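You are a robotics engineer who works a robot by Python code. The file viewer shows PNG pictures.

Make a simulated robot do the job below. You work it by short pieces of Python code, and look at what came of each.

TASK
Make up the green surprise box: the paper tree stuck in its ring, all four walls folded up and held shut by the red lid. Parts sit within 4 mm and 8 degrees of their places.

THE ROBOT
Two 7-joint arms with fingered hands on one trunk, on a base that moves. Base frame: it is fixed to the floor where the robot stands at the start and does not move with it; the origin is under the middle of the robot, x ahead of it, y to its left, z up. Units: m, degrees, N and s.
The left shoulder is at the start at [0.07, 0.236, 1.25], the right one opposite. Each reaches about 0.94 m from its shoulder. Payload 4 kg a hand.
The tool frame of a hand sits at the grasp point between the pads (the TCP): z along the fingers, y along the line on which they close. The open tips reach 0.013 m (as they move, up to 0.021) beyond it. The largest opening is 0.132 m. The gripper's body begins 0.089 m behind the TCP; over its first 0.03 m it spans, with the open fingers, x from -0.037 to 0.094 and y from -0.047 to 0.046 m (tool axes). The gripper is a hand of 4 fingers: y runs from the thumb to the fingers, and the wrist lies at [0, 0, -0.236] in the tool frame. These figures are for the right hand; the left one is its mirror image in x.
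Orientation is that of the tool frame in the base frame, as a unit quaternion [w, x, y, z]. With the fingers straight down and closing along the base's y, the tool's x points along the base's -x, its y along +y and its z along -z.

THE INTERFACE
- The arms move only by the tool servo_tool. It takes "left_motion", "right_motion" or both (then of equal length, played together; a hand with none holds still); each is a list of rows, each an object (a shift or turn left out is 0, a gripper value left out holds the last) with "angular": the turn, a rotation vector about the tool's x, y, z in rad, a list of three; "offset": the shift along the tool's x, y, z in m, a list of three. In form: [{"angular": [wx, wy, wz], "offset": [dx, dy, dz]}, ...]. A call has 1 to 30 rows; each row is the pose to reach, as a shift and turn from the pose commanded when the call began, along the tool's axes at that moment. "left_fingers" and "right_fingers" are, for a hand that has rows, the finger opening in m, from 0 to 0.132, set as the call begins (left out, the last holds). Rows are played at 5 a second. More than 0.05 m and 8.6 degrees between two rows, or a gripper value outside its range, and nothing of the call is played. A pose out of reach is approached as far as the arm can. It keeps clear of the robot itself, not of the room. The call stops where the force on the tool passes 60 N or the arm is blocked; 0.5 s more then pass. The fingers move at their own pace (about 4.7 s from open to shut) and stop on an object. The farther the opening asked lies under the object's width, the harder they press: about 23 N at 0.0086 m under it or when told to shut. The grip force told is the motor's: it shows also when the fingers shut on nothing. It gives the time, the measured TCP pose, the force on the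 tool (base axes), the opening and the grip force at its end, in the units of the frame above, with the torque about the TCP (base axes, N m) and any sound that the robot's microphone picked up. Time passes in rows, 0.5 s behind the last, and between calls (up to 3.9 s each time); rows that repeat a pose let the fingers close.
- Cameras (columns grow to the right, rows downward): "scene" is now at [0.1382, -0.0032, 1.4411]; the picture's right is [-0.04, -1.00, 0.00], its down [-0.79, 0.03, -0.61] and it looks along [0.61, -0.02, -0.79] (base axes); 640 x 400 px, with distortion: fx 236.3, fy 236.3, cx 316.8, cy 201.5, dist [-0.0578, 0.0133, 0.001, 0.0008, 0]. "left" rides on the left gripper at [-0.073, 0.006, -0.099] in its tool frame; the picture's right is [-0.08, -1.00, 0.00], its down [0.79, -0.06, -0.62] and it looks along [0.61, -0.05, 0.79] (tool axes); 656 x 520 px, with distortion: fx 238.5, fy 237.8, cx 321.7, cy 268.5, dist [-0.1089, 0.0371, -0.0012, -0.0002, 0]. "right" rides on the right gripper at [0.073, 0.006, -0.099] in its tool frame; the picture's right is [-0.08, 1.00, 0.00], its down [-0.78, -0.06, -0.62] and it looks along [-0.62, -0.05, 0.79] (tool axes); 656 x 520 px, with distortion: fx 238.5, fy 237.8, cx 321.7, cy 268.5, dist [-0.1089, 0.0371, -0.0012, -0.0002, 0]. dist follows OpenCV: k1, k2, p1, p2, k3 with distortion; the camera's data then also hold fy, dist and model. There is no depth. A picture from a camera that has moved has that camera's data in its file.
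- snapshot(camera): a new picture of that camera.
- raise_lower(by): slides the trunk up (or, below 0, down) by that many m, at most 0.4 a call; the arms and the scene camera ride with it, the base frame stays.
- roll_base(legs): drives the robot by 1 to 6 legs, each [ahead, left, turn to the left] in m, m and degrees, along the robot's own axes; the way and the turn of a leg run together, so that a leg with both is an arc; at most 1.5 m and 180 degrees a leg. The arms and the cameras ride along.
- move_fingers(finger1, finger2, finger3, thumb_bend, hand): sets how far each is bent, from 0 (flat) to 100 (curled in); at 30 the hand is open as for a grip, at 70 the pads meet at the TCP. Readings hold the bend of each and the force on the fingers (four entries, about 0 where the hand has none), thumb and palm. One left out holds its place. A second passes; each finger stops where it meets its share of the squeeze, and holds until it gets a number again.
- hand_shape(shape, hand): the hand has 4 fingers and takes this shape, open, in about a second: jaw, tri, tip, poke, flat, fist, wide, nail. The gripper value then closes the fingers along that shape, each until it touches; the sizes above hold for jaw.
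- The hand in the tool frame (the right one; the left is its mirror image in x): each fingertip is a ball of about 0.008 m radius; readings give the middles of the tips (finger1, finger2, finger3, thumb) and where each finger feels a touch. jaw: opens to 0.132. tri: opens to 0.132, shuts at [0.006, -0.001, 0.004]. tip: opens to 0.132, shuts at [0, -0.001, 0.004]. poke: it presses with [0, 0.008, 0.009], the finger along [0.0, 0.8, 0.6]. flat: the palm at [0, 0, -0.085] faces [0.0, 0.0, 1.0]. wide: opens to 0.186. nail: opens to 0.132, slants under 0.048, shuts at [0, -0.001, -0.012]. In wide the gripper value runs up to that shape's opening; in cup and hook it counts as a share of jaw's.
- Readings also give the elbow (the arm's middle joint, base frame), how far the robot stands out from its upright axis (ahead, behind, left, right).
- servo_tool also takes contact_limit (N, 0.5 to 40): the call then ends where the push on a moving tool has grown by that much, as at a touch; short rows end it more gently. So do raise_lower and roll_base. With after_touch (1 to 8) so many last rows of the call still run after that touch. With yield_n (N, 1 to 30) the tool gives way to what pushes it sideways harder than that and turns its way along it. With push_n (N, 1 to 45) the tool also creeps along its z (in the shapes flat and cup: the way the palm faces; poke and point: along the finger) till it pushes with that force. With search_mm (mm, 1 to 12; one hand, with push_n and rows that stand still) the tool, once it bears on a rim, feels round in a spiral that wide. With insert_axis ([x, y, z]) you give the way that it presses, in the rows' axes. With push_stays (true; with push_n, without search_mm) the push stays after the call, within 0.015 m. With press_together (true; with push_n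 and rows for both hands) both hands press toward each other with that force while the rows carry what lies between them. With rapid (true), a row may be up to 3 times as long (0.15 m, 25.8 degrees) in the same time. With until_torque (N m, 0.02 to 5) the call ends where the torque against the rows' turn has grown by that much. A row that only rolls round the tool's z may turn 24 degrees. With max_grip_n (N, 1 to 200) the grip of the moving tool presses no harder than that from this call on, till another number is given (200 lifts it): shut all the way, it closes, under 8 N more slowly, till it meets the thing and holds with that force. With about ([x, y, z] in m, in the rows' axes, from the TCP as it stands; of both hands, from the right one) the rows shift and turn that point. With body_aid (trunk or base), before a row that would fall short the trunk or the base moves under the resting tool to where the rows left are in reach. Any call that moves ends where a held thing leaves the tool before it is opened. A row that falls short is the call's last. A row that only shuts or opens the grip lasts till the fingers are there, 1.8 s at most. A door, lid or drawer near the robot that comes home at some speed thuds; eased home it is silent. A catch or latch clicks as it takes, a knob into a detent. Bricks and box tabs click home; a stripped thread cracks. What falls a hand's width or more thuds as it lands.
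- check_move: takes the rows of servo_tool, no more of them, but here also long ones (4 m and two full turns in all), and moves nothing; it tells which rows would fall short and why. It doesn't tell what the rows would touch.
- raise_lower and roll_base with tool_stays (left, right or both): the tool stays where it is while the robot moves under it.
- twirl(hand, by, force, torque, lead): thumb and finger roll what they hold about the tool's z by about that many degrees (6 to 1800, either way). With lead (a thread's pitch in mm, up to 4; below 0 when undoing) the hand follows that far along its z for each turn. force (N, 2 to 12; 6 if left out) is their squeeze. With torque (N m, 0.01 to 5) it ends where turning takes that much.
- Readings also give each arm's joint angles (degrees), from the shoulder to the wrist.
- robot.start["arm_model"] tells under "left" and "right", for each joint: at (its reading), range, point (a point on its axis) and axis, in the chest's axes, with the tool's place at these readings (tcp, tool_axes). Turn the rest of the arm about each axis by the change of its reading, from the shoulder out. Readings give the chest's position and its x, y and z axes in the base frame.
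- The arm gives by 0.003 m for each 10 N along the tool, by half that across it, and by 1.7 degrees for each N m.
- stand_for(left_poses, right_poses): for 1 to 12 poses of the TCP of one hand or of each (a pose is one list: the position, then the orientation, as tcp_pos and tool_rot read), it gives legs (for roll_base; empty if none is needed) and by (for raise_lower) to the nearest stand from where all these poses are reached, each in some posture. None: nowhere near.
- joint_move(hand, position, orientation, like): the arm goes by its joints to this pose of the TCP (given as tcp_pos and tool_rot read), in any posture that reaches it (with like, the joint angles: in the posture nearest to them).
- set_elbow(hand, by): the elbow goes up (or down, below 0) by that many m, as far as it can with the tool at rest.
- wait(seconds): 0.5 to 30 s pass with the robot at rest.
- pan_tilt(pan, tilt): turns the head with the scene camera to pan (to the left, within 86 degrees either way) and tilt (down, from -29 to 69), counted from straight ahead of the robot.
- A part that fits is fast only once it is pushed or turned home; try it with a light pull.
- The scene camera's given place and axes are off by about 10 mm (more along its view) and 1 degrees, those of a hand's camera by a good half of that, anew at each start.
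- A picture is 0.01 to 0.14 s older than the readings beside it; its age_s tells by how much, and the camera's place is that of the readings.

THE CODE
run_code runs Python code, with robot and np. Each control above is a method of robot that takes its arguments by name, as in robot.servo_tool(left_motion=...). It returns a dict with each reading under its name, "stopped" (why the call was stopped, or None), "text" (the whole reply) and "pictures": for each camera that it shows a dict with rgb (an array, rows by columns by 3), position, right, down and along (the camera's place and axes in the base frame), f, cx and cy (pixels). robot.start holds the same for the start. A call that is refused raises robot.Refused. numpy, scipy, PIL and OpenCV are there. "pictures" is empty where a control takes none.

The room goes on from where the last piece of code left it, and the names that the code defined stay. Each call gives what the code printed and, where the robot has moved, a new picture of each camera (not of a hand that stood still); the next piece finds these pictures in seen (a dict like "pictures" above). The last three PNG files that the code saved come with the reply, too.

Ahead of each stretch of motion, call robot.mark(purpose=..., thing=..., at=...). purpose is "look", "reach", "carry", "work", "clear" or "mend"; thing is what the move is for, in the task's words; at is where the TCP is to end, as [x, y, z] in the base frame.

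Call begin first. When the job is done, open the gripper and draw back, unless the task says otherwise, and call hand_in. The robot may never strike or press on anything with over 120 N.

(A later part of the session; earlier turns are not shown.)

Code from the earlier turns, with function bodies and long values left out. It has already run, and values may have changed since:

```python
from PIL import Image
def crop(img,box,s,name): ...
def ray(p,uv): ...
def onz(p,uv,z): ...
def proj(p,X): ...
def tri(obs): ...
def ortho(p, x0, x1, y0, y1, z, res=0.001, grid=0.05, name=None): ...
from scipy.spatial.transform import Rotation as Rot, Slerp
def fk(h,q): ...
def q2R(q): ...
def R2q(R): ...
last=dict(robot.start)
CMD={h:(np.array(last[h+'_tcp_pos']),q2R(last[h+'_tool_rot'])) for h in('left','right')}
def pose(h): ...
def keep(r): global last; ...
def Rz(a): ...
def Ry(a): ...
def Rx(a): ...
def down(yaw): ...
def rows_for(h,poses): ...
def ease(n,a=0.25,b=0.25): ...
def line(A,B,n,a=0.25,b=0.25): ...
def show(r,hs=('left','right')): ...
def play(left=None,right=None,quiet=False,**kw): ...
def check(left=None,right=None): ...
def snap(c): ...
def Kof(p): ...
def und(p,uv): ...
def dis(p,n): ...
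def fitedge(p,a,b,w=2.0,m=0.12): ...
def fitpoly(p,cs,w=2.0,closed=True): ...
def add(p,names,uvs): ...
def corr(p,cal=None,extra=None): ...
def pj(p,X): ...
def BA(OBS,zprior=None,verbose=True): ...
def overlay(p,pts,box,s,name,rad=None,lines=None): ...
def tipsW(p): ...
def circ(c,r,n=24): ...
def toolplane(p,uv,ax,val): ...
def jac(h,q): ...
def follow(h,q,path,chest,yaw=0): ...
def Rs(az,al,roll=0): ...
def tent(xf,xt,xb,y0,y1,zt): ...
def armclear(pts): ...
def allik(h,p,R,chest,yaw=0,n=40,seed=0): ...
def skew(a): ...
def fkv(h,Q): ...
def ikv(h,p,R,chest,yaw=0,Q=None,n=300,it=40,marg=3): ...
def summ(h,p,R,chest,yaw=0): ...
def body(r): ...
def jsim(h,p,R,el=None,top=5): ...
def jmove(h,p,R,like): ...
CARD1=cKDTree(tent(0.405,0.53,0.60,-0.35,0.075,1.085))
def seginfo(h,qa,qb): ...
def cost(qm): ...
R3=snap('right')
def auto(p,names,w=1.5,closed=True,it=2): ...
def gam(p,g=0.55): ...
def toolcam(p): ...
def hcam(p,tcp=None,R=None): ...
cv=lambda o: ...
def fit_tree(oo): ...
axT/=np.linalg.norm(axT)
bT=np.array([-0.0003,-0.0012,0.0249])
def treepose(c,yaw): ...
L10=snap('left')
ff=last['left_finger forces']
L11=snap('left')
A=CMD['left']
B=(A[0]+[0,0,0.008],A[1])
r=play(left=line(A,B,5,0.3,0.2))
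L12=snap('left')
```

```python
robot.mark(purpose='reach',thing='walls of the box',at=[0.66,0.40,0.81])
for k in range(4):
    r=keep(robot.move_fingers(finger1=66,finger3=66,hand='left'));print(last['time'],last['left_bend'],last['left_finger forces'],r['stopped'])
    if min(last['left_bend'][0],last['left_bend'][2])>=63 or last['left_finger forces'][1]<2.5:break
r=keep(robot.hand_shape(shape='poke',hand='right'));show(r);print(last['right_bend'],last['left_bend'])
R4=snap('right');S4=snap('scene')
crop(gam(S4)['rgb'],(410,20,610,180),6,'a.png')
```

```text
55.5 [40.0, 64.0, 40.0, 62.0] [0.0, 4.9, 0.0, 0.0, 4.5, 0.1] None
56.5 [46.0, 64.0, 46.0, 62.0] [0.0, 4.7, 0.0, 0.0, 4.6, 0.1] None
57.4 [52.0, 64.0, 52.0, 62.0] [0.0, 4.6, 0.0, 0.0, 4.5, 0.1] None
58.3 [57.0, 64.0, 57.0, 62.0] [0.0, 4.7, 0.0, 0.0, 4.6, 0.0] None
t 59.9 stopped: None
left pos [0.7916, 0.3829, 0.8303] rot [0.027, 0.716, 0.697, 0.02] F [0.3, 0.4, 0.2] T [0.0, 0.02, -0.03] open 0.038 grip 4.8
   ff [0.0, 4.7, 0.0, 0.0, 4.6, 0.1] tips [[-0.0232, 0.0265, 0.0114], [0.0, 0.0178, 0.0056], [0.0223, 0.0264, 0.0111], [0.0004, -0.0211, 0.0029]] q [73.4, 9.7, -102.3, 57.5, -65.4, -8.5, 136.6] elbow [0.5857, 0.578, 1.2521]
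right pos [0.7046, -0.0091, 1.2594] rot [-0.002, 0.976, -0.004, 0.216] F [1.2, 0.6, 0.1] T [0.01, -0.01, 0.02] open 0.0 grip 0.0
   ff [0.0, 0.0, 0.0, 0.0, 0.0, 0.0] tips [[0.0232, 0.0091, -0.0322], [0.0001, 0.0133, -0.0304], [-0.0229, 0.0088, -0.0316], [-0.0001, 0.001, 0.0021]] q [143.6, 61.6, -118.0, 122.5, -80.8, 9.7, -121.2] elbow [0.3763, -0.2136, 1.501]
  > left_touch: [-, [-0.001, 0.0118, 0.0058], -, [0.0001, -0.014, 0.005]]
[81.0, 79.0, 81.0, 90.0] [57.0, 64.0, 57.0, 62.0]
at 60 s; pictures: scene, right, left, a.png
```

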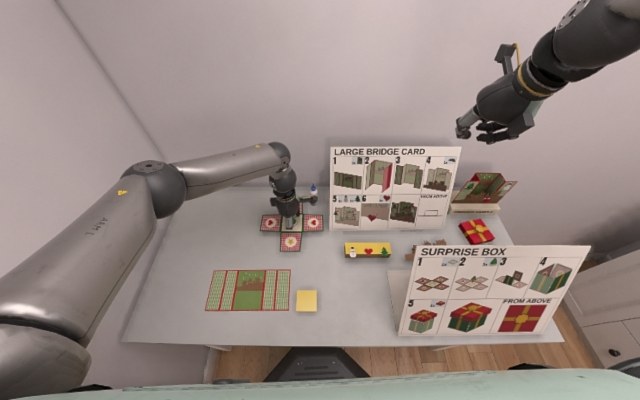

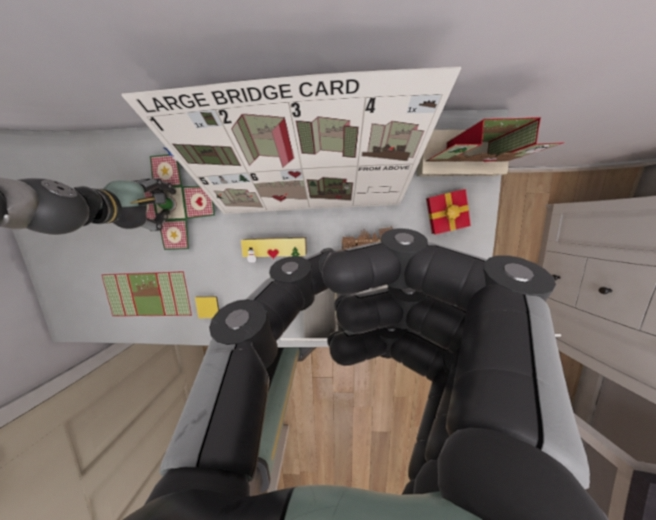

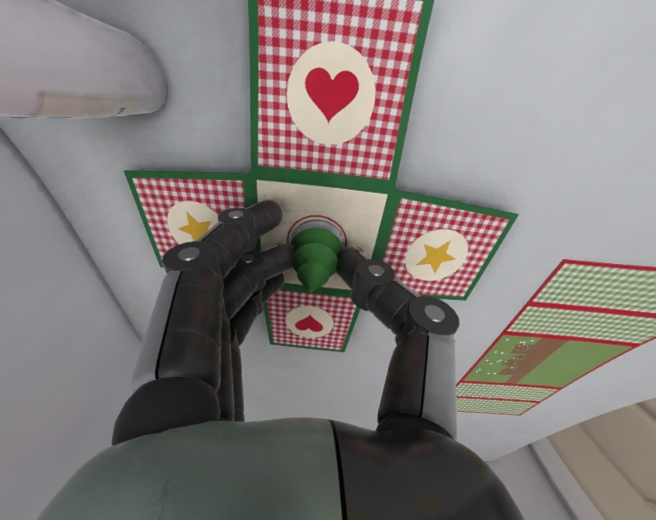

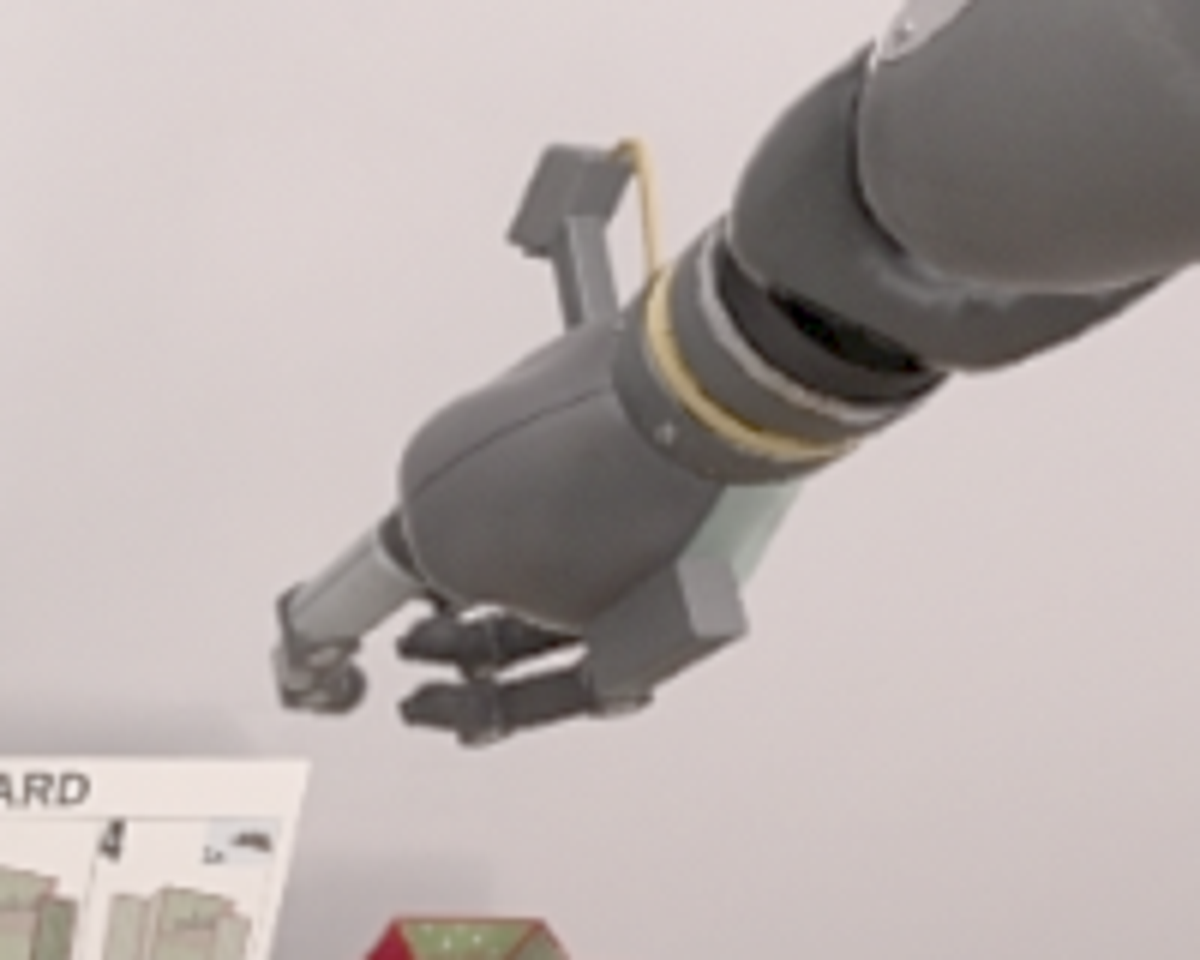

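```python
def tplane(p,uv,ax,val):
    q=toolcam(p);d=ray(q,uv);return q['position']+d*(val-q['position'][ax])/d[ax]
print('R',[tplane(R4,uv,0,x).round(3) for uv,x in[((236,318),0.011),((291,268),0.010),((522,275),0.033),((404,237),0.032)]])
L13=snap('left')
print('L',[tplane(L13,uv,0,x).round(3) for uv,x in[((435,313),-0.011),((376,270),-0.010),((188,254),-0.033),((236,214),-0.032),((247,259),-0.010)]])
# the box on the back of the hand
def wplane(p,uv,h,ax,val):
    q=corr(p);st=p['state'];R=q2R(st[h+'_tool_rot']);d=R.T@ray(q,uv);o=R.T@(q['position']-st[h+'_tcp_pos']);return (o+d*(val-o[ax])/d[ax]).round(3)
print([wplane(R3,uv,'left',1,0.01) for uv in[(21,181),(58,184),(63,193),(26,195),(89,273),(76,286),(62,279),(52,278),(40,245),(15,246),(10,197),(95,200),(95,243)]])
crop(gam(R3)['rgb'],(0,150,220,300),6,'a.png')
print(L13['tips'],L13['R'],L13['tcp'])
n_=L13['R'].T@np.array([0,0,1.]);tc=toolcam(L13)
def netpt(uv):
    d=ray(tc,uv);X=tc['position']+d*((bT-tc['position'])@axT/(d@axT));return L13['R']@(X-bT)
for uv in[(123.5,170),(518.5,213.5),(466.5,300.5),(269,344),(344.5,351.5),(249,172),(396,188)]:print(netpt(uv))
```

```text
R [array([ 0.011, -0.029, -0.044]), array([ 0.01 , -0.013, -0.015]), array([ 0.033,  0.052, -0.054]), array([ 0.032,  0.028, -0.031])]
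L [array([-0.011, -0.05 , -0.04 ]), array([-0.01 , -0.03 , -0.012]), array([-0.033,  0.043, -0.04 ]), array([-0.032,  0.036, -0.006]), array([-0.01 ,  0.033, -0.01 ])]
[array([ 0.048,  0.01 , -0.144]), array([ 0.051,  0.01 , -0.108]), array([ 0.039,  0.01 , -0.105]), array([ 0.032,  0.01 , -0.145]), array([-0.083,  0.01 , -0.1  ]), array([-0.098,  0.01 , -0.123]), array([-0.082,  0.01 , -0.138]), array([-0.078,  0.01 , -0.148]), array([-0.032,  0.01 , -0.149]), array([-0.031,  0.01 , -0.171]), array([ 0.027,  0.01 , -0.159]), array([ 0.032,  0.01 , -0.06 ]), array([-0.037,  0.01 , -0.078])]
[[-0.0232  0.0265  0.0114]
 [ 0.      0.0178  0.0056]
 [ 0.0223  0.0264  0.0111]
 [ 0.0004 -0.0211  0.0029]] [[ 0.0272  0.9974  0.0663]
 [ 0.9996 -0.0265 -0.0108]
 [-0.009   0.0666 -0.9977]] [0.7916 0.3829 0.8303]
[ 0.1136 -0.0395  0.    ]
[-0.1157 -0.0315 -0.0001]
[-0.1143  0.0391 -0.    ]
[0.0399 0.1136 0.0001]
[-0.0309  0.1149  0.0001]
[ 0.0385 -0.0414 -0.    ]
[-0.0412 -0.0386 -0.0001]
at 60 s; pictures: a.png
```

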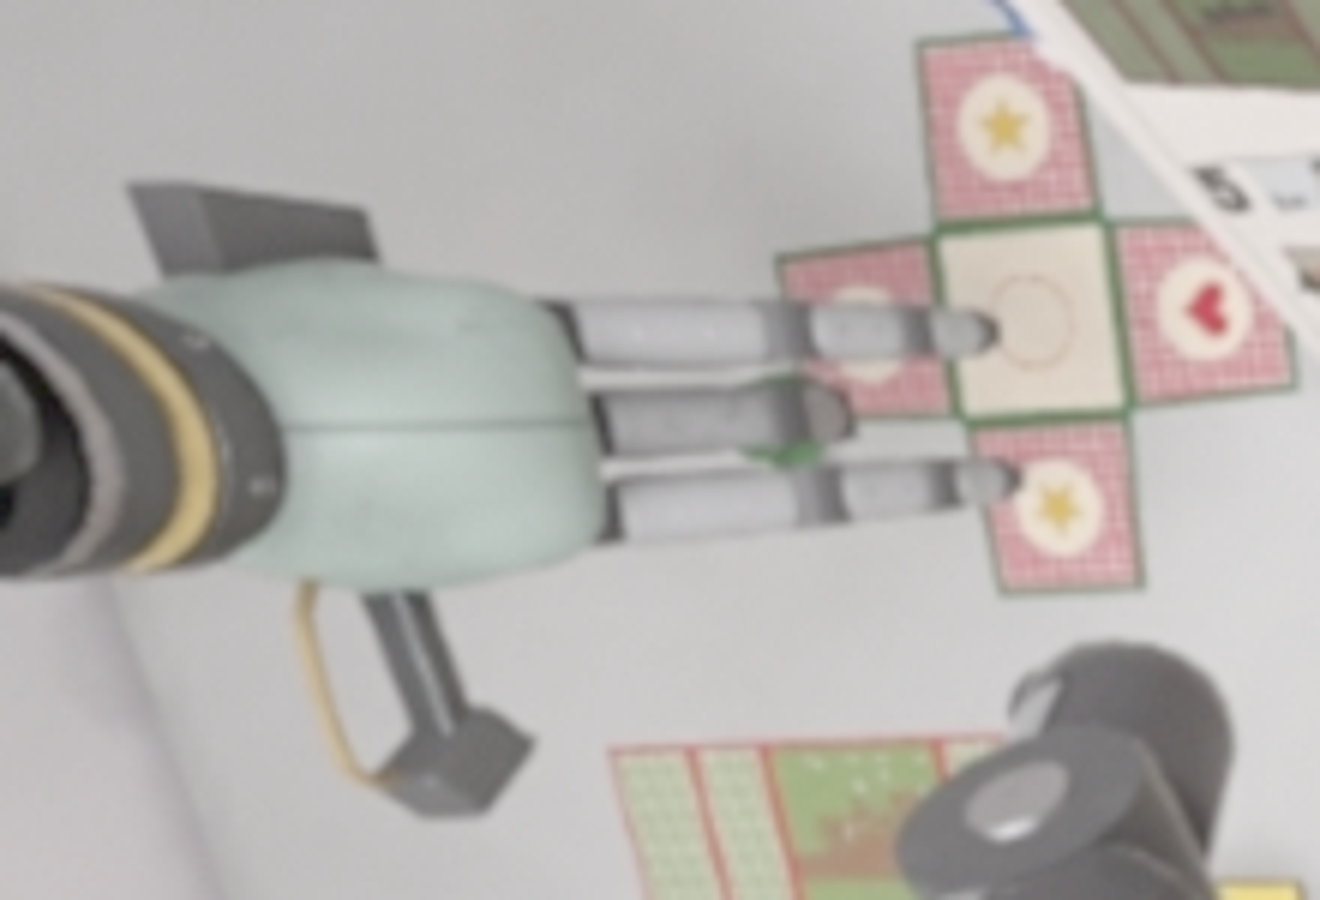

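```python
def chain(ps,rs):
    out=[]
    for i in range(len(ps)-1):
        n=max(2,int(np.linalg.norm(np.subtract(ps[i+1],ps[i]))/0.004))
        for s in np.linspace(0,1,n): out.append(np.r_[np.array(ps[i])*(1-s)+np.array(ps[i+1])*s,rs[i]*(1-s)+rs[i+1]*s])
    return out
def bodymodel(sx):
    o=[[sx*0.081,0.006,-0.112,0.023]]+chain([(sx*0.03,0.006,-0.135),(sx*0.075,0.006,-0.12)],[0.008,0.008])+chain([(sx*0.03,0.006,-0.15),(sx*0.08,0.006,-0.145)],[0.004,0.004])
    for y in(-0.018,0,0.018):
        for x in(-0.009,0.009): o+=chain([(x,y,-0.11),(x*0.5,y*0.5,-0.16)],[0.029,0.03])
    for y in(0.0,0.015,0.03): o+=chain([(-sx*0.043,y,-0.11),(-sx*0.047,y,-0.15)],[0.01,0.01])
    return o+chain([(0,0,-0.185),(0,0,-0.24)],[0.04,0.052])
FR=[0.012,0.012,0.010,0.008]
def handmodel(sx,thumb,f13,f2):
    o=bodymodel(sx)+chain([(0,-0.025,-0.09)]+[(0,)+a for a in thumb],FR)
    for x,f in((-0.023,f13),(0,f2),(0.023,f13)): o+=chain([(x,0.028,-0.09)]+[(x,)+a for a in f],FR)
    return np.array(o)
HR=handmodel(1,[(-0.029,-0.044),(-0.013,-0.015),(0.002,0.0035)],[(0.052,-0.054),(0.028,-0.031),(0.007,-0.032)],[(0.054,-0.054),(0.031,-0.030),(0.011,-0.030)])
HL=handmodel(-1,[(-0.05,-0.04),(-0.03,-0.012),(-0.021,0.003)],[(0.043,-0.04),(0.036,-0.006),(0.0265,0.0114)],[(0.048,-0.041),(0.033,-0.010),(0.0178,0.0056)])
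def place(H,pz): return np.c_[pz[0]+H[:,:3]@pz[1].T,H[:,3]]
def gap(A,B): return (np.linalg.norm(A[:,None,:3]-B[None,:,:3],axis=2)-A[:,None,3]-B[None,:,3]).min()
HB,WH=0.039,0.0755
def wallgap(S,c,az,phi):
    # wall pointing along azimuth az from the centre c, raised by phi; distance of the spheres to the plate
    u=np.array([np.cos(np.radians(az)),np.sin(np.radians(az)),0]);v=np.array([-u[1],u[0],0]);e=u*np.cos(np.radians(phi))+np.array([0,0,np.sin(np.radians(phi))])
    D=S[:,:3]-(c+u*HB);a=np.clip(D@e,0,WH);b=np.clip(D@v,-0.037,0.037)
    return (np.linalg.norm(D-a[:,None]*e-b[:,None]*v,axis=1)-S[:,3])
ZT=0.7968
C=np.array([0.778,0.398,ZT])
def tipPose(pt,R): return (np.array(pt)-R@np.array([0,0.002,0.0035]),R)
for al,roll in[(50,0),(50,-20),(50,20),(58,-20),(45,-20)]:
    R=Rs(0,al,roll);S=place(HR,tipPose([0,0,0],R));print('alpha',al,'roll',roll,'lowest',(S[:,2]-S[:,3]).min().round(4),'front',(S[:,0]+S[:,3]).max().round(4))
for yaw in(270.1,180.1,90.1,0.1):
    SL=place(HL,treepose(C,yaw));pm=next(p for p in range(30,130) if wallgap(SL,C,180,p).min()<0.0)
    s_=f'yaw {yaw} max {pm}'
    for al,roll in[(50,-20),(58,-20)]:
      for rr in(0.035,0.045,0.055):
        ph=np.radians(pm-3);pt=C+[-HB-rr*np.cos(ph)-0.009*np.sin(ph),0,rr*np.sin(ph)-0.009*np.cos(ph)]
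        SR=place(HR,tipPose(pt,Rs(0,al,roll)));s_+=f' | {al},{rr}: {gap(SL,SR):.3f} w{wallgap(SR,C,180,pm-3).min():.3f}'
    print(s_)
c=hcam(L13);print(onz(c,[(167,82),(143,113),(155,52)],0.796))
```

```text
alpha 50 roll 0 lowest -0.008 front 0.008
alpha 50 roll -20 lowest -0.008 front 0.008
alpha 50 roll 20 lowest -0.0112 front 0.008
alpha 58 roll -20 lowest -0.008 front 0.008
alpha 45 roll -20 lowest -0.008 front 0.008
yaw 270.1 max 67 | 50,0.035: 0.001 w-0.007 | 50,0.045: 0.007 w0.001 | 50,0.055: 0.004 w0.001 | 58,0.035: 0.006 w-0.005 | 58,0.045: 0.007 w0.001 | 58,0.055: 0.004 w0.001
yaw 180.1 max 94 | 50,0.035: -0.007 w0.001 | 50,0.045: -0.006 w0.001 | 50,0.055: -0.009 w0.001 | 58,0.035: -0.005 w0.001 | 58,0.045: 0.002 w0.001 | 58,0.055: -0.001 w0.001
yaw 90.1 max 76 | 50,0.035: 0.003 w-0.004 | 50,0.045: 0.007 w0.001 | 50,0.055: 0.005 w0.001 | 58,0.035: 0.008 w0.000 | 58,0.045: 0.007 w0.001 | 58,0.055: 0.005 w0.001
yaw 0.1 max 93 | 50,0.035: 0.005 w0.001 | 50,0.045: 0.005 w0.001 | 50,0.055: 0.007 w0.001 | 58,0.035: 0.024 w0.001 | 58,0.045: 0.023 w0.001 | 58,0.055: 0.019 w0.001
[[0.871  0.3013 0.796 ]
 [0.8891 0.315  0.796 ]
 [0.8728 0.2905 0.796 ]]
at 60 s; pictures: none, as the robot has not moved
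```

```python
from scipy.interpolate import CubicSpline
ch=np.array(last['chest position'])
def spline(wps,n,a=0.25,b=0.3):
    Pn=np.array([w[0] for w in wps],float);Rr=Rot.from_matrix([w[1] for w in wps])
    d=np.linalg.norm(np.diff(Pn,axis=0),axis=1)+0.1*(Rr[1:]*Rr[:-1].inv()).magnitude()
    u=np.r_[0,np.cumsum(d)]/d.sum();cs=CubicSpline(u,Pn,bc_type='natural');sl=Slerp(u,Rr)
    return [(cs(s),sl(min(s,u[-1])).as_matrix()) for s in ease(n,a,b)]
def simarm(h,path,every=3,marg=3):
    q=np.array(last[h+'_joint angles']);o='left' if h=='right' else 'right';po=fkv(o,last[o+'_joint angles'])[2][0]+ch
    so=np.r_[np.linspace(po[2],po[3],10),np.linspace(po[3],po[5],10)]
    for i,(p,R) in enumerate(path):
        Q,pts=ikv(h,p,R,ch,Q=q,it=12,marg=marg)
        if not len(Q): print(i,'no ik');continue
        q=Q[0];x=pts[0];sg=np.r_[np.linspace(x[2],x[3],10),np.linspace(x[3],x[5],10),np.linspace(x[5],p,10)]
        if i%every==0 or i==len(path)-1: print(i,np.round(p,3),q.round(0),x[3].round(2),armclear(x),'arm-arm',np.linalg.norm(sg[:,None]-so[None],axis=2).min().round(2))
RS=Rs(0,55,-5)
pathR=spline([CMD['right'],([0.675,0.23,1.14],Rs(0,42,-2)),([0.645,0.37,0.94],RS),tipPose([0.645,0.398,ZT+0.022],RS)],30,0.2,0.35)
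simarm('right',pathR);check(right=pathR)
print(min(CARD1.query(place(HR,p)[:,:3])[0].min() for p in pathR))
```

```text
0 [ 0.704 -0.005  1.258] [ 143.   61. -118.  123.  -80.    9. -121.] [ 0.38 -0.22  1.5 ] (0.296, 0.367) arm-arm 0.44
3 [0.701 0.029 1.245] [ 141.   58. -117.  128.  -77.    5. -113.] [ 0.4  -0.21  1.51] (0.278, 0.36) arm-arm 0.4
6 [0.693 0.099 1.216] [ 136.   48. -116.  135.  -73.   -4.  -96.] [ 0.44 -0.16  1.53] (0.238, 0.347) arm-arm 0.33
9 [0.684 0.175 1.178] [ 130.   31. -116.  139.  -72.  -17.  -76.] [ 0.5  -0.08  1.55] (0.207, 0.332) arm-arm 0.25
12 [0.672 0.244 1.129] [ 123.    9. -117.  137.  -76.  -27.  -56.] [0.55 0.05 1.54] (0.193, 0.32) arm-arm 0.18
15 [0.66  0.302 1.067] [ 116.  -12. -123.  128.  -81.  -34.  -40.] [0.56 0.17 1.49] (0.2, 0.316) arm-arm 0.14
17 no ik
18 no ik
19 no ik
20 no ik
21 no ik
22 no ik
23 no ik
24 no ik
25 no ik
26 no ik
27 no ik
29 [0.642 0.4   0.821] [  61.  -20. -130.   76.  -80.  -72.  -65.] [0.53 0.21 1.19] (0.096, 0.28) arm-arm 0.27
right hand would fall short: row 18, 19, 20, 21, 22, 23, 24, 25, 26, 27, 28, 29, 30 (row 18: the arm would meet the robot's body; short by 0.006 m and 0.0 degrees; another posture of the arm reaches the last pose; with body_aid the robot looks for a place from which the rows are in reach)
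right fingertips at the last pose, as now bent (base frame): [[0.63, 0.394, 0.86], [0.618, 0.388, 0.841], [0.603, 0.39, 0.823], [0.644, 0.4, 0.821]]
0.16286565425620014
at 60 s; pictures: scene
```

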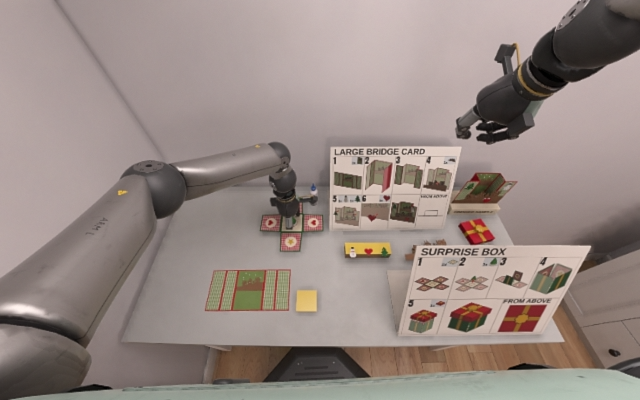

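```python
pathR=spline([CMD['right'],([0.69,0.17,1.15],Rs(0,36,-2)),([0.66,0.26,0.98],Rs(0,50,-4)),([0.645,0.34,0.87],RS),tipPose([0.645,0.398,ZT+0.022],RS)],30,0.2,0.35)
simarm('right',pathR);check(right=pathR)
print(min(CARD1.query(place(HR,p)[:,:3])[0].min() for p in pathR))
def pushpt(c,phi,rr,off=0.0088):
    ph=np.radians(phi);return c+[-HB-rr*np.cos(ph)-off*np.sin(ph),0,rr*np.sin(ph)-off*np.cos(ph)]
LC=treepose(C,270.1)
check(right=pathR[4::5]+[tipPose(pushpt(C,p,0.06-p/90*0.012),RS) for p in(20,30,40,50,56,62,66)],left=[LC]*13)
```

```text
0 [ 0.705 -0.005  1.258] [ 143.   61. -118.  122.  -80.    9. -121.] [ 0.38 -0.21  1.5 ] (0.296, 0.366) arm-arm 0.44
3 [0.703 0.029 1.243] [ 140.   58. -118.  127.  -77.    5. -114.] [ 0.4  -0.2   1.51] (0.277, 0.356) arm-arm 0.4
6 [0.699 0.098 1.207] [ 135.   48. -117.  134.  -72.   -4.  -98.] [ 0.45 -0.16  1.53] (0.234, 0.336) arm-arm 0.33
9 [0.691 0.163 1.158] [ 127.   34. -117.  137.  -70.  -18.  -82.] [ 0.51 -0.09  1.53] (0.191, 0.312) arm-arm 0.25
12 [0.68  0.208 1.093] [ 118.   17. -122.  137.  -73.  -34.  -64.] [0.56 0.   1.5 ] (0.147, 0.296) arm-arm 0.2
15 [0.667 0.242 1.018] [ 107.   -4. -132.  130.  -81.  -47.  -42.] [0.59 0.12 1.44] (0.126, 0.287) arm-arm 0.19
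18 no ik
19 no ik
20 no ik
21 no ik
22 no ik
23 no ik
24 no ik
25 no ik
26 no ik
27 no ik
29 [0.642 0.4   0.821] [  61.  -20. -131.   76.  -81.  -72.  -64.] [0.53 0.22 1.19] (0.099, 0.28) arm-arm 0.27
right hand would fall short: row 20, 21, 22, 23, 24, 25, 26, 27, 28, 29, 30 (row 20: joint 2, 5 at its end (1 is at the shoulder); short by 0.01 m and 1.0 degrees; another posture of the arm reaches the last pose; with body_aid the robot looks for a place from which the rows are in reach)
right fingertips at the last pose, as now bent (base frame): [[0.63, 0.394, 0.86], [0.618, 0.388, 0.841], [0.603, 0.39, 0.823], [0.644, 0.4, 0.821]]
0.12901013034888834
right hand would fall short: row 4, 5, 6, 7 (row 4: joint 2, 5 at its end (1 is at the shoulder); short by 0.009 m and 1.0 degrees; another posture of the arm reaches the last pose; with body_aid the robot looks for a place from which the rows are in reach)
left fingertips at the last pose, as now bent (base frame): [[0.804, 0.375, 0.81], [0.795, 0.398, 0.815], [0.803, 0.421, 0.809], [0.756, 0.398, 0.814]]
right fingertips at the last pose, as now bent (base frame): [[0.695, 0.393, 0.881], [0.683, 0.388, 0.862], [0.669, 0.39, 0.844], [0.709, 0.399, 0.842]]
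at 60 s; pictures: scene
```

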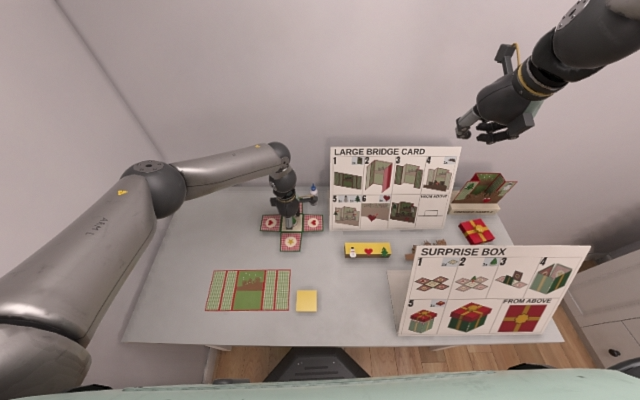

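```python
for az in(8,14):
    RS=Rs(az,54,-5);print('az',az)
    pathR=spline([CMD['right'],([0.69,0.17,1.15],Rs(az*0.7,36,-2)),([0.665,0.26,0.98],Rs(az,50,-4)),([0.648,0.34,0.87],RS),tipPose([0.645,0.398,ZT+0.022],RS)],30,0.2,0.35)
    st=[tipPose(pushpt(C,p,0.06-p/90*0.012),RS) for p in(20,30,40,50,56,62,66)]
    simarm('right',pathR+st,4)
    check(right=pathR[1::2]+st,left=[LC]*22)
```

```text
az 8
0 [ 0.705 -0.005  1.258] [ 143.   61. -118.  122.  -80.    9. -121.] [ 0.38 -0.22  1.5 ] (0.296, 0.366) arm-arm 0.44
4 [0.701 0.048 1.234] [ 139.   57. -117.  129.  -75.    3. -111.] [ 0.41 -0.2   1.51] (0.265, 0.351) arm-arm 0.38
8 [0.694 0.142 1.177] [ 130.   42. -117.  137.  -68.  -13.  -95.] [ 0.48 -0.14  1.53] (0.204, 0.321) arm-arm 0.28
12 [0.682 0.206 1.095] [ 118.   24. -122.  138.  -68.  -37.  -79.] [ 0.55 -0.04  1.5 ] (0.14, 0.294) arm-arm 0.2
16 [0.667 0.253 0.995] [ 101.    2. -132.  129.  -78.  -59.  -55.] [0.6  0.09 1.4 ] (0.112, 0.278) arm-arm 0.19
20 [0.652 0.313 0.899] [  86.  -19. -144.  109.  -81.  -62.  -43.] [0.58 0.21 1.31] (0.131, 0.263) arm-arm 0.22
24 [0.645 0.37  0.844] [  74.  -20. -141.   92.  -75.  -67.  -58.] [0.56 0.21 1.25] (0.127, 0.264) arm-arm 0.26
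28 [0.642 0.398 0.822] [  69.  -20. -139.   85.  -68.  -68.  -70.] [0.55 0.21 1.22] (0.117, 0.269) arm-arm 0.27
32 [0.688 0.4   0.827] [  74.  -19. -141.   83.  -56.  -63.  -80.] [0.56 0.21 1.25] (0.128, 0.233) arm-arm 0.24
36 [0.707 0.4   0.842] [  78.  -19. -141.   84.  -54.  -61.  -81.] [0.57 0.21 1.27] (0.137, 0.223) arm-arm 0.22
every row is in reach
left fingertips at the last pose, as now bent (base frame): [[0.804, 0.375, 0.81], [0.795, 0.398, 0.815], [0.803, 0.421, 0.809], [0.756, 0.398, 0.814]]
right fingertips at the last pose, as now bent (base frame): [[0.696, 0.391, 0.882], [0.685, 0.384, 0.863], [0.67, 0.384, 0.844], [0.709, 0.399, 0.842]]
az 14
0 [ 0.705 -0.005  1.258] [ 143.   61. -118.  122.  -80.    9. -121.] [ 0.38 -0.22  1.5 ] (0.296, 0.366) arm-arm 0.44
4 [0.701 0.048 1.234] [ 139.   57. -117.  129.  -74.    4. -113.] [ 0.4  -0.2   1.51] (0.266, 0.352) arm-arm 0.38
8 [0.694 0.14  1.179] [ 130.   45. -117.  137.  -66.  -12. -100.] [ 0.47 -0.15  1.52] (0.204, 0.321) arm-arm 0.28
12 [0.683 0.205 1.097] [ 117.   30. -122.  139.  -63.  -37.  -90.] [ 0.54 -0.07  1.49] (0.135, 0.293) arm-arm 0.2
16 [0.668 0.252 0.997] [  99.   14. -130.  131.  -63.  -64.  -83.] [0.6  0.02 1.39] (0.094, 0.276) arm-arm 0.19
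20 [0.652 0.312 0.9  ] [  82.    0. -134.  113.  -62.  -76.  -81.] [0.6  0.1  1.29] (0.072, 0.259) arm-arm 0.22
24 [0.645 0.37  0.844] [  75.  -11. -139.   98.  -56.  -74.  -84.] [0.58 0.16 1.25] (0.092, 0.257) arm-arm 0.26
28 [0.642 0.398 0.822] [  72.  -16. -141.   91.  -53.  -71.  -86.] [0.56 0.19 1.23] (0.105, 0.261) arm-arm 0.27
32 [0.688 0.399 0.827] [  76.  -14. -142.   89.  -40.  -66.  -96.] [0.57 0.18 1.26] (0.11, 0.224) arm-arm 0.25
36 [0.707 0.399 0.842] [  79.  -14. -142.   89.  -39.  -63.  -97.] [0.58 0.18 1.27] (0.118, 0.213) arm-arm 0.22
every row is in reach
left fingertips at the last pose, as now bent (base frame): [[0.804, 0.375, 0.81], [0.795, 0.398, 0.815], [0.803, 0.421, 0.809], [0.756, 0.398, 0.814]]
right fingertips at the last pose, as now bent (base frame): [[0.697, 0.39, 0.881], [0.687, 0.381, 0.863], [0.672, 0.38, 0.844], [0.709, 0.399, 0.842]]
at 60 s; pictures: scene
```

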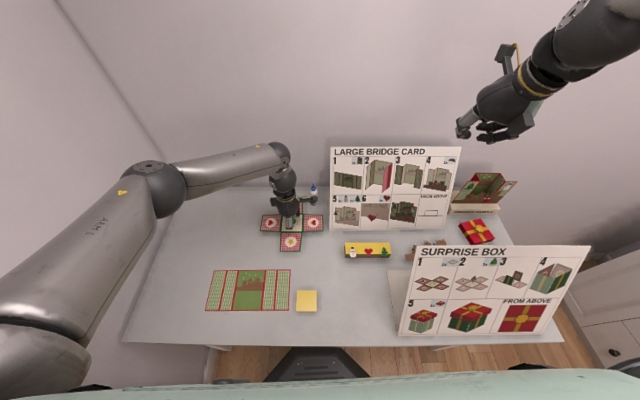

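```python
ZT=0.796;C=np.array([0.778,0.398,ZT]);az=9;RS=Rs(az,54,-5)
CMD['left']=(np.array([0.7914,0.3823,0.8306]),treepose(C,268.2)[1])
pathR=spline([CMD['right'],([0.69,0.17,1.15],Rs(az*0.7,36,-2)),([0.665,0.26,0.98],Rs(az,50,-4)),([0.645,0.34,0.87],RS),tipPose([0.642,0.398,ZT+0.018],RS)],32,0.2,0.35)
pathL=line(CMD['left'],treepose(C+[0,0,0.035],270.1),17)
robot.mark(purpose='reach',thing='first wall of the box',at=[0.67,0.398,0.808])
r=play(left=pathL,right=pathR[:17])
cl=armclear(fkv('right',last['right_joint angles'])[2][0]+ch);print(cl)
if not r['stopped'] and cl[0]>0.07: r=play(right=pathR[17:])
L14=snap('left');R5=snap('right');S5=snap('scene')
def netpoly(c,yaw=0,phis=(0,0,0,0)):
    out=[]
    for k,ph in enumerate(phis):
        a=np.radians(180+90*k+yaw);u=np.array([np.cos(a),np.sin(a),0]);v=np.array([-u[1],u[0],0]);e=u*np.cos(np.radians(ph))+[0,0,np.sin(np.radians(ph))]
        out.append([c+u*HB-v*0.039,c+u*HB+e*WH-v*0.0353,c+u*HB+e*WH+v*0.0353,c+u*HB+v*0.039])
    return out
cn=L14['tcp']+L14['R']@bT
overlay(gam(hcam(R5)),tipsW(R5)[3:],(150,20,500,330),3.5,'a.png',0.008,lines=netpoly(cn))
overlay(gam(hcam(L14)),tipsW(R5)[3:],(380,150,656,400),4,'b.png',0.008,lines=netpoly(cn));
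```

```text
t 64.3 stopped: None
left pos [0.7782, 0.3996, 0.8568] rot [0.029, 0.704, 0.71, 0.017] F [0.1, 0.5, -1.0] T [0.01, 0.02, 0.0] open 0.038 grip 4.9
   ff [0.0, 4.6, 0.0, 0.1, 4.6, 0.0] tips [[-0.0232, 0.0265, 0.0114], [0.0, 0.0178, 0.0056], [0.0223, 0.0264, 0.0111], [0.0004, -0.0211, 0.0029]] q [74.9, 15.3, -99.7, 67.2, -68.6, -10.7, 141.8] elbow [0.5843, 0.6104, 1.2625]
right pos [0.6704, 0.2403, 1.022] rot [-0.018, 0.913, 0.093, 0.396] F [-0.7, 0.6, -0.2] T [-0.01, 0.0, 0.02] open 0.0 grip 0.1
   ff [0.0, 0.0, 0.1, 0.0, 0.0, 0.0] tips [[0.0227, 0.0115, -0.0333], [-0.0001, 0.0111, -0.0327], [-0.0227, 0.0108, -0.0329], [0.0, 0.0006, 0.0031]] q [107.5, 7.3, -131.1, 133.3, -70.8, -54.9, -63.6] elbow [0.5921, 0.0586, 1.44]
  > left_touch: [-, [-0.0013, 0.0116, 0.0061], -, [0.0004, -0.0139, 0.005]]
  > left joints allow a turn about the tool's z of: [340.0, -40.0]
  > right joints allow a turn about the tool's z of: [240.0, -110.0]
(0.108, 0.285)
t 68.5 stopped: None
right pos [0.6389, 0.3995, 0.818] rot [-0.015, 0.885, 0.104, 0.453] F [0.3, -0.4, 0.0] T [0.0, 0.03, 0.0] open 0.0 grip 0.1
   ff [0.0, 0.1, 0.0, 0.0, 0.0, 0.0] tips [[0.0227, 0.0115, -0.0333], [-0.0001, 0.0111, -0.0327], [-0.0227, 0.0108, -0.0329], [0.0, 0.0006, 0.0031]] q [66.3, -13.7, -133.4, 86.8, -61.8, -74.8, -82.8] elbow [0.5491, 0.1825, 1.2055]
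  > left_touch: [-, [-0.0008, 0.0121, 0.006], -, [0.0006, -0.0141, 0.0051]]
  > right joints allow a turn about the tool's z of: [360.0, -30.0]
at 68 s; pictures: scene, right, left, a.png, b.png
```

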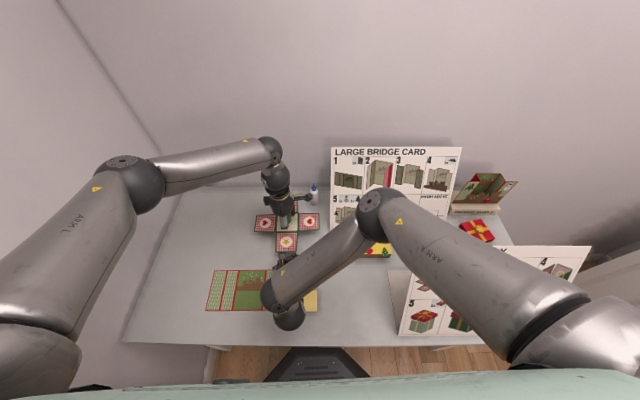

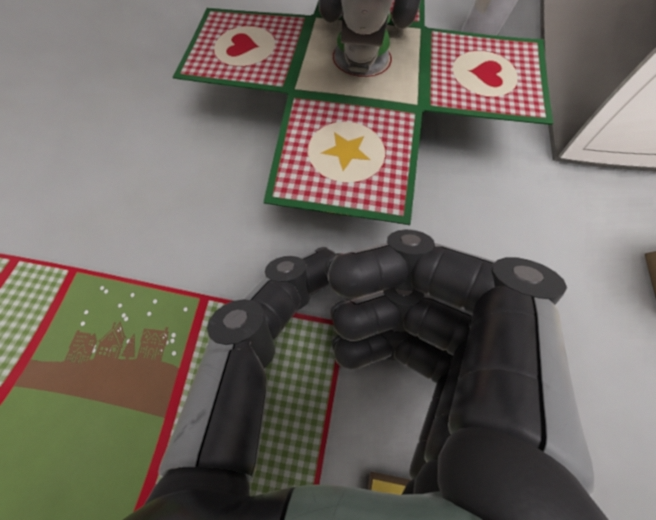

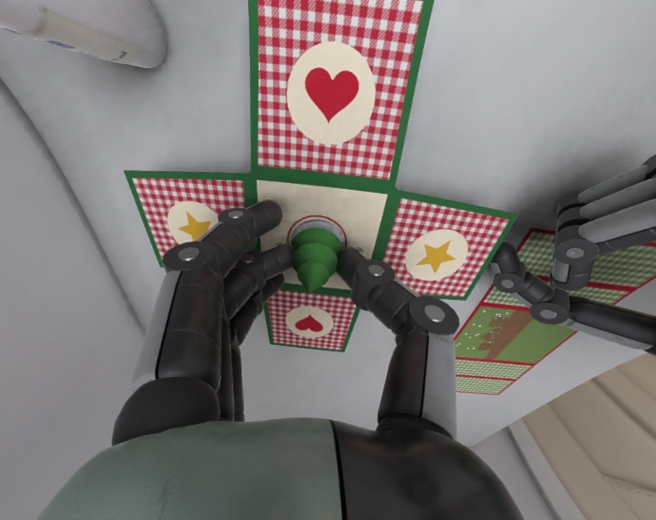

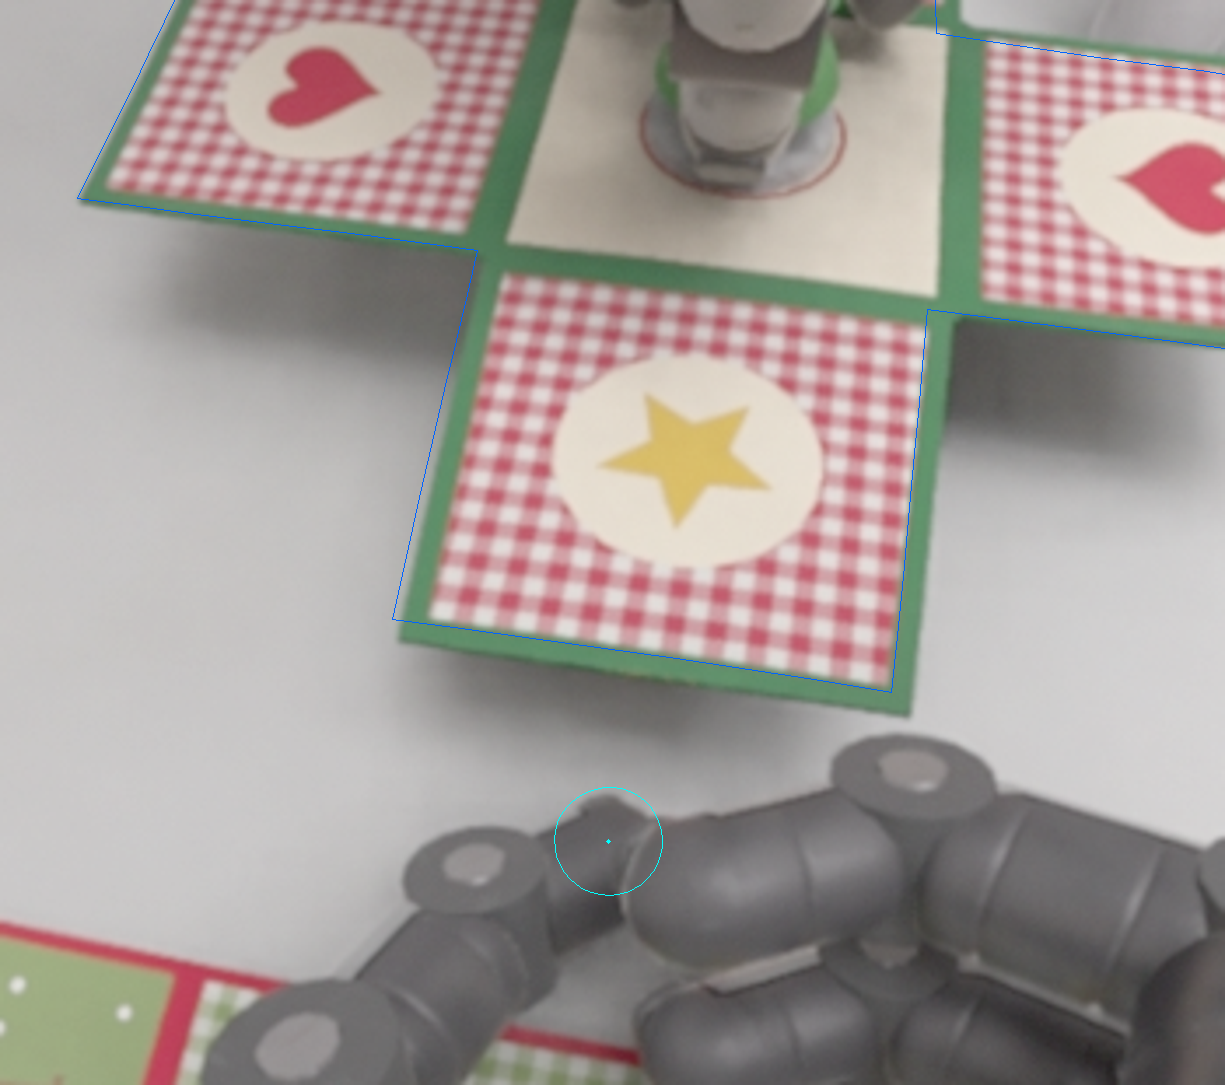

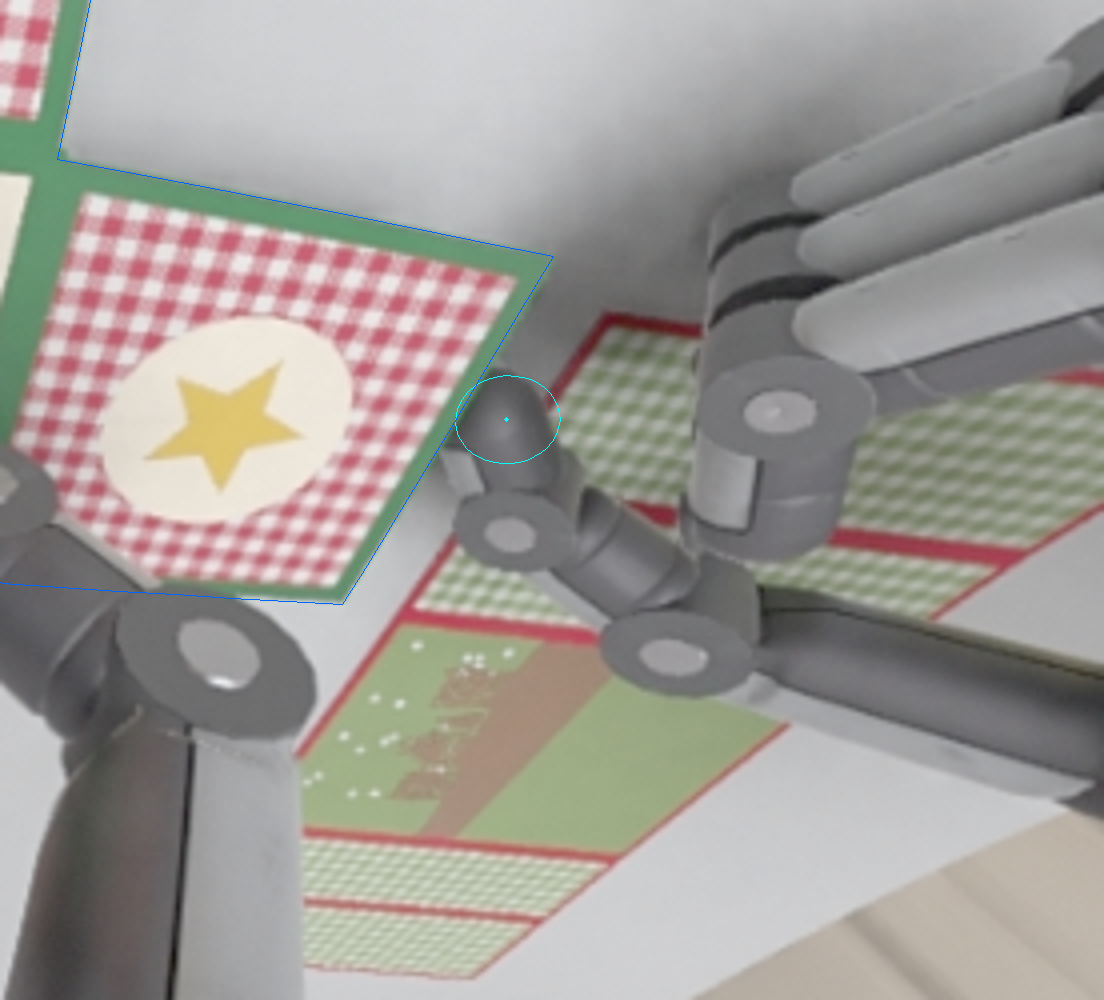

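```python
robot.mark(purpose='work',thing='first wall of the box',at=[0.706,0.398,0.836])
def LP(h,yaw): return treepose(C+[0,0,h],yaw)
yaw=270.1
p_in=tipPose([C[0]-HB-0.068,C[1],ZT+0.0125],RS);p_in2=tipPose([C[0]-HB-0.062,C[1],ZT+0.013],RS)
pR=line(CMD['right'],p_in,5,0.4,0.3)+line(p_in,p_in2,9,0,0)
pL=[CMD['left']]*4+line(CMD['left'],LP(0.0,yaw),8,0.25,0.7)+[LP(0,yaw)]*2
pR[-3:]=[p_in2]*3
r=play(left=pL,right=pR)
L15=snap('left');R6=snap('right')
cn=L15['tcp']+L15['R']@bT
overlay(gam(hcam(L15)),tipsW(R6)[3:],(100,100,656,400),2.5,'b.png',0.008,lines=netpoly(cn,0,(20,0,0,0)));
```

```text
t 71.5 stopped: None
left pos [0.7772, 0.3973, 0.8235] rot [0.029, 0.704, 0.71, 0.017] F [0.3, 0.0, -0.9] T [0.0, 0.03, -0.01] open 0.0381 grip 4.7
   ff [0.1, 4.9, 0.0, 0.0, 4.6, 0.1] tips [[-0.0232, 0.0265, 0.0114], [0.0, 0.0178, 0.0056], [0.0223, 0.0264, 0.0111], [0.0004, -0.0211, 0.0029]] q [72.3, 13.2, -101.7, 62.0, -64.8, -10.4, 139.1] elbow [0.5828, 0.5975, 1.2451]
right pos [0.6727, 0.4002, 0.8131] rot [-0.016, 0.885, 0.104, 0.454] F [-1.2, -1.5, 2.8] T [0.02, -0.02, -0.01] open 0.0 grip 0.0
   ff [0.1, 0.0, 0.0, 0.0, 3.5, 0.0] tips [[0.0227, 0.0115, -0.0333], [-0.0001, 0.0111, -0.0327], [-0.0227, 0.0108, -0.0329], [-0.0001, 0.0017, 0.0042]] q [68.1, -10.2, -133.9, 85.1, -43.8, -72.5, -100.5] elbow [0.5616, 0.1628, 1.2108]
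  > left_mean force: [0.28, 0.47, 0.1]
  > left_touch: [-, [-0.0014, 0.0131, 0.0056], -, [-0.0002, -0.0138, 0.0048]]
  > right_mean force: [-1.92, 0.0, 3.23]
  > right_touch: [-, -, -, [-0.0056, 0.0041, 0.0148]]
  > left joints allow a turn about the tool's z of: [340.0, -170.0]
  > right joints allow a turn about the tool's z of: [360.0, -50.0]
at 72 s; pictures: scene, right, left, b.png
```

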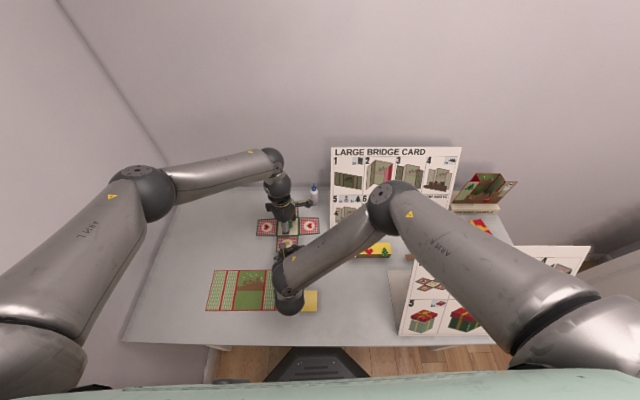

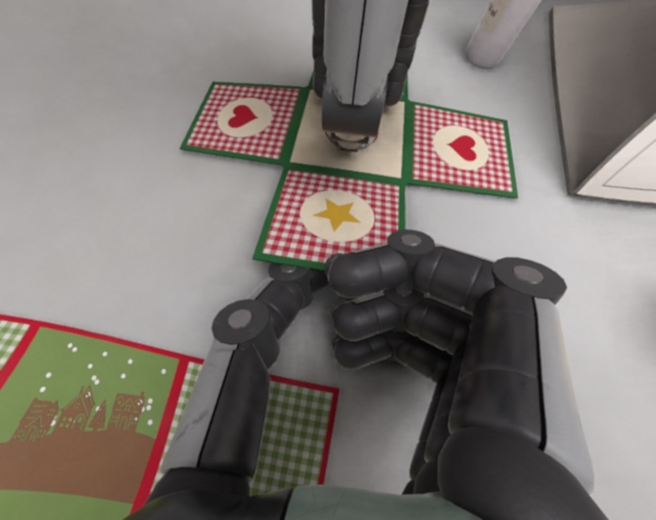

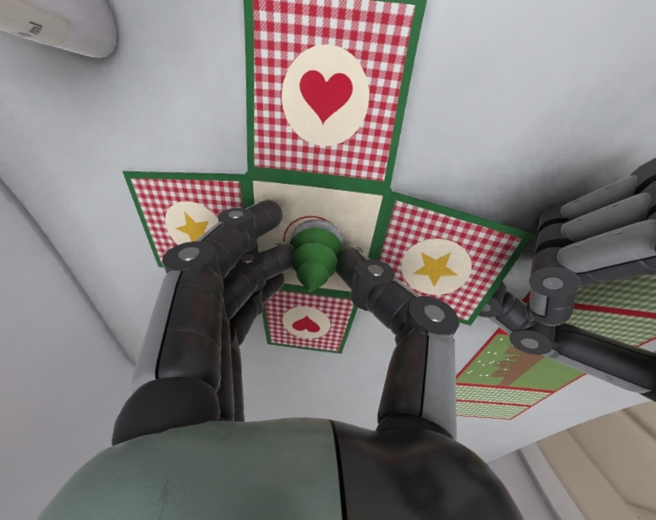

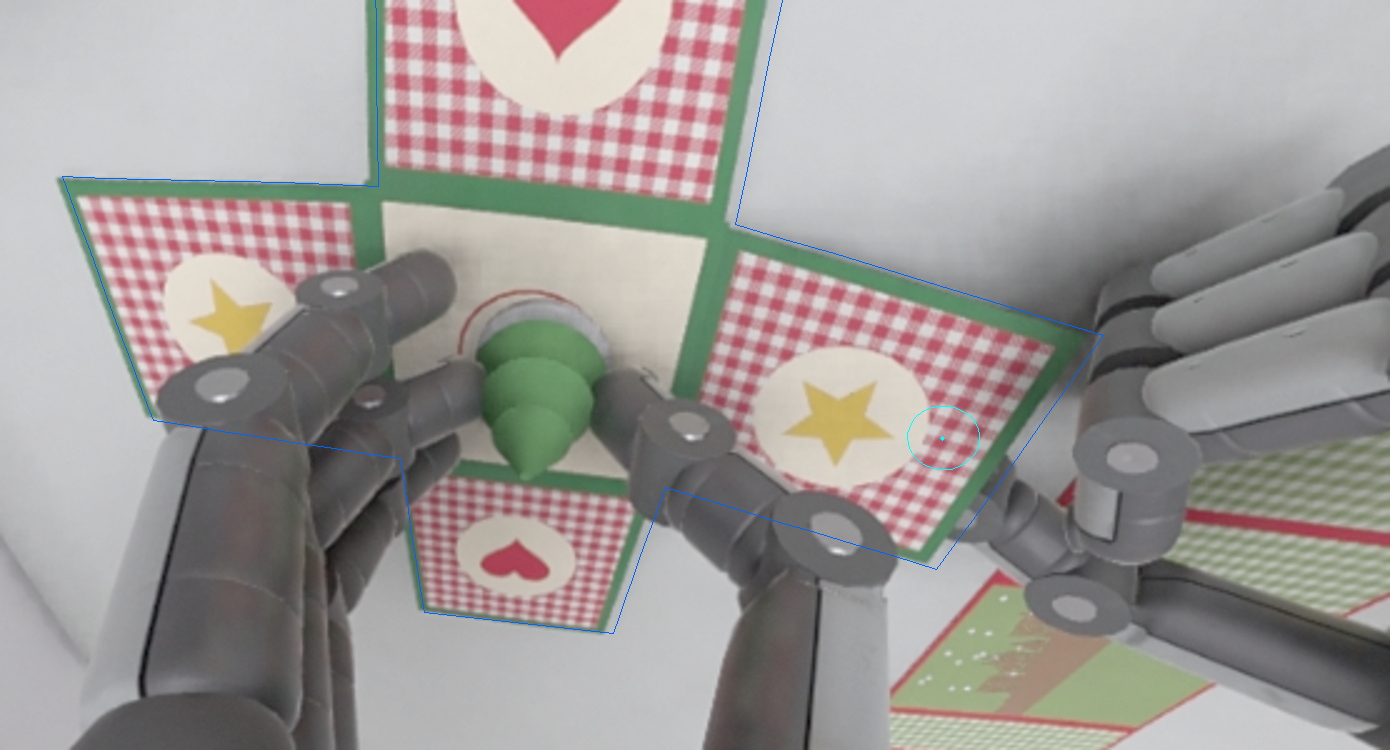

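```python
overlay(gam(L15),[],(220,160,420,320),6,'a.png')
overlay(gam(R6),[],(270,90,430,200),8,'b.png')
print(R6['tcp']+R6['R']@np.array([-0.0056,0.0041,0.0148]),CMD['right'][0],CMD['left'][0])
overlay(gam(L14),[],(220,160,420,320),6,'c.png');
```

```text
[0.6822 0.3971 0.8002] [0.6738 0.3995 0.8109] [0.7776 0.3985 0.8209]
at 72 s; pictures: a.png, b.png, c.png
```

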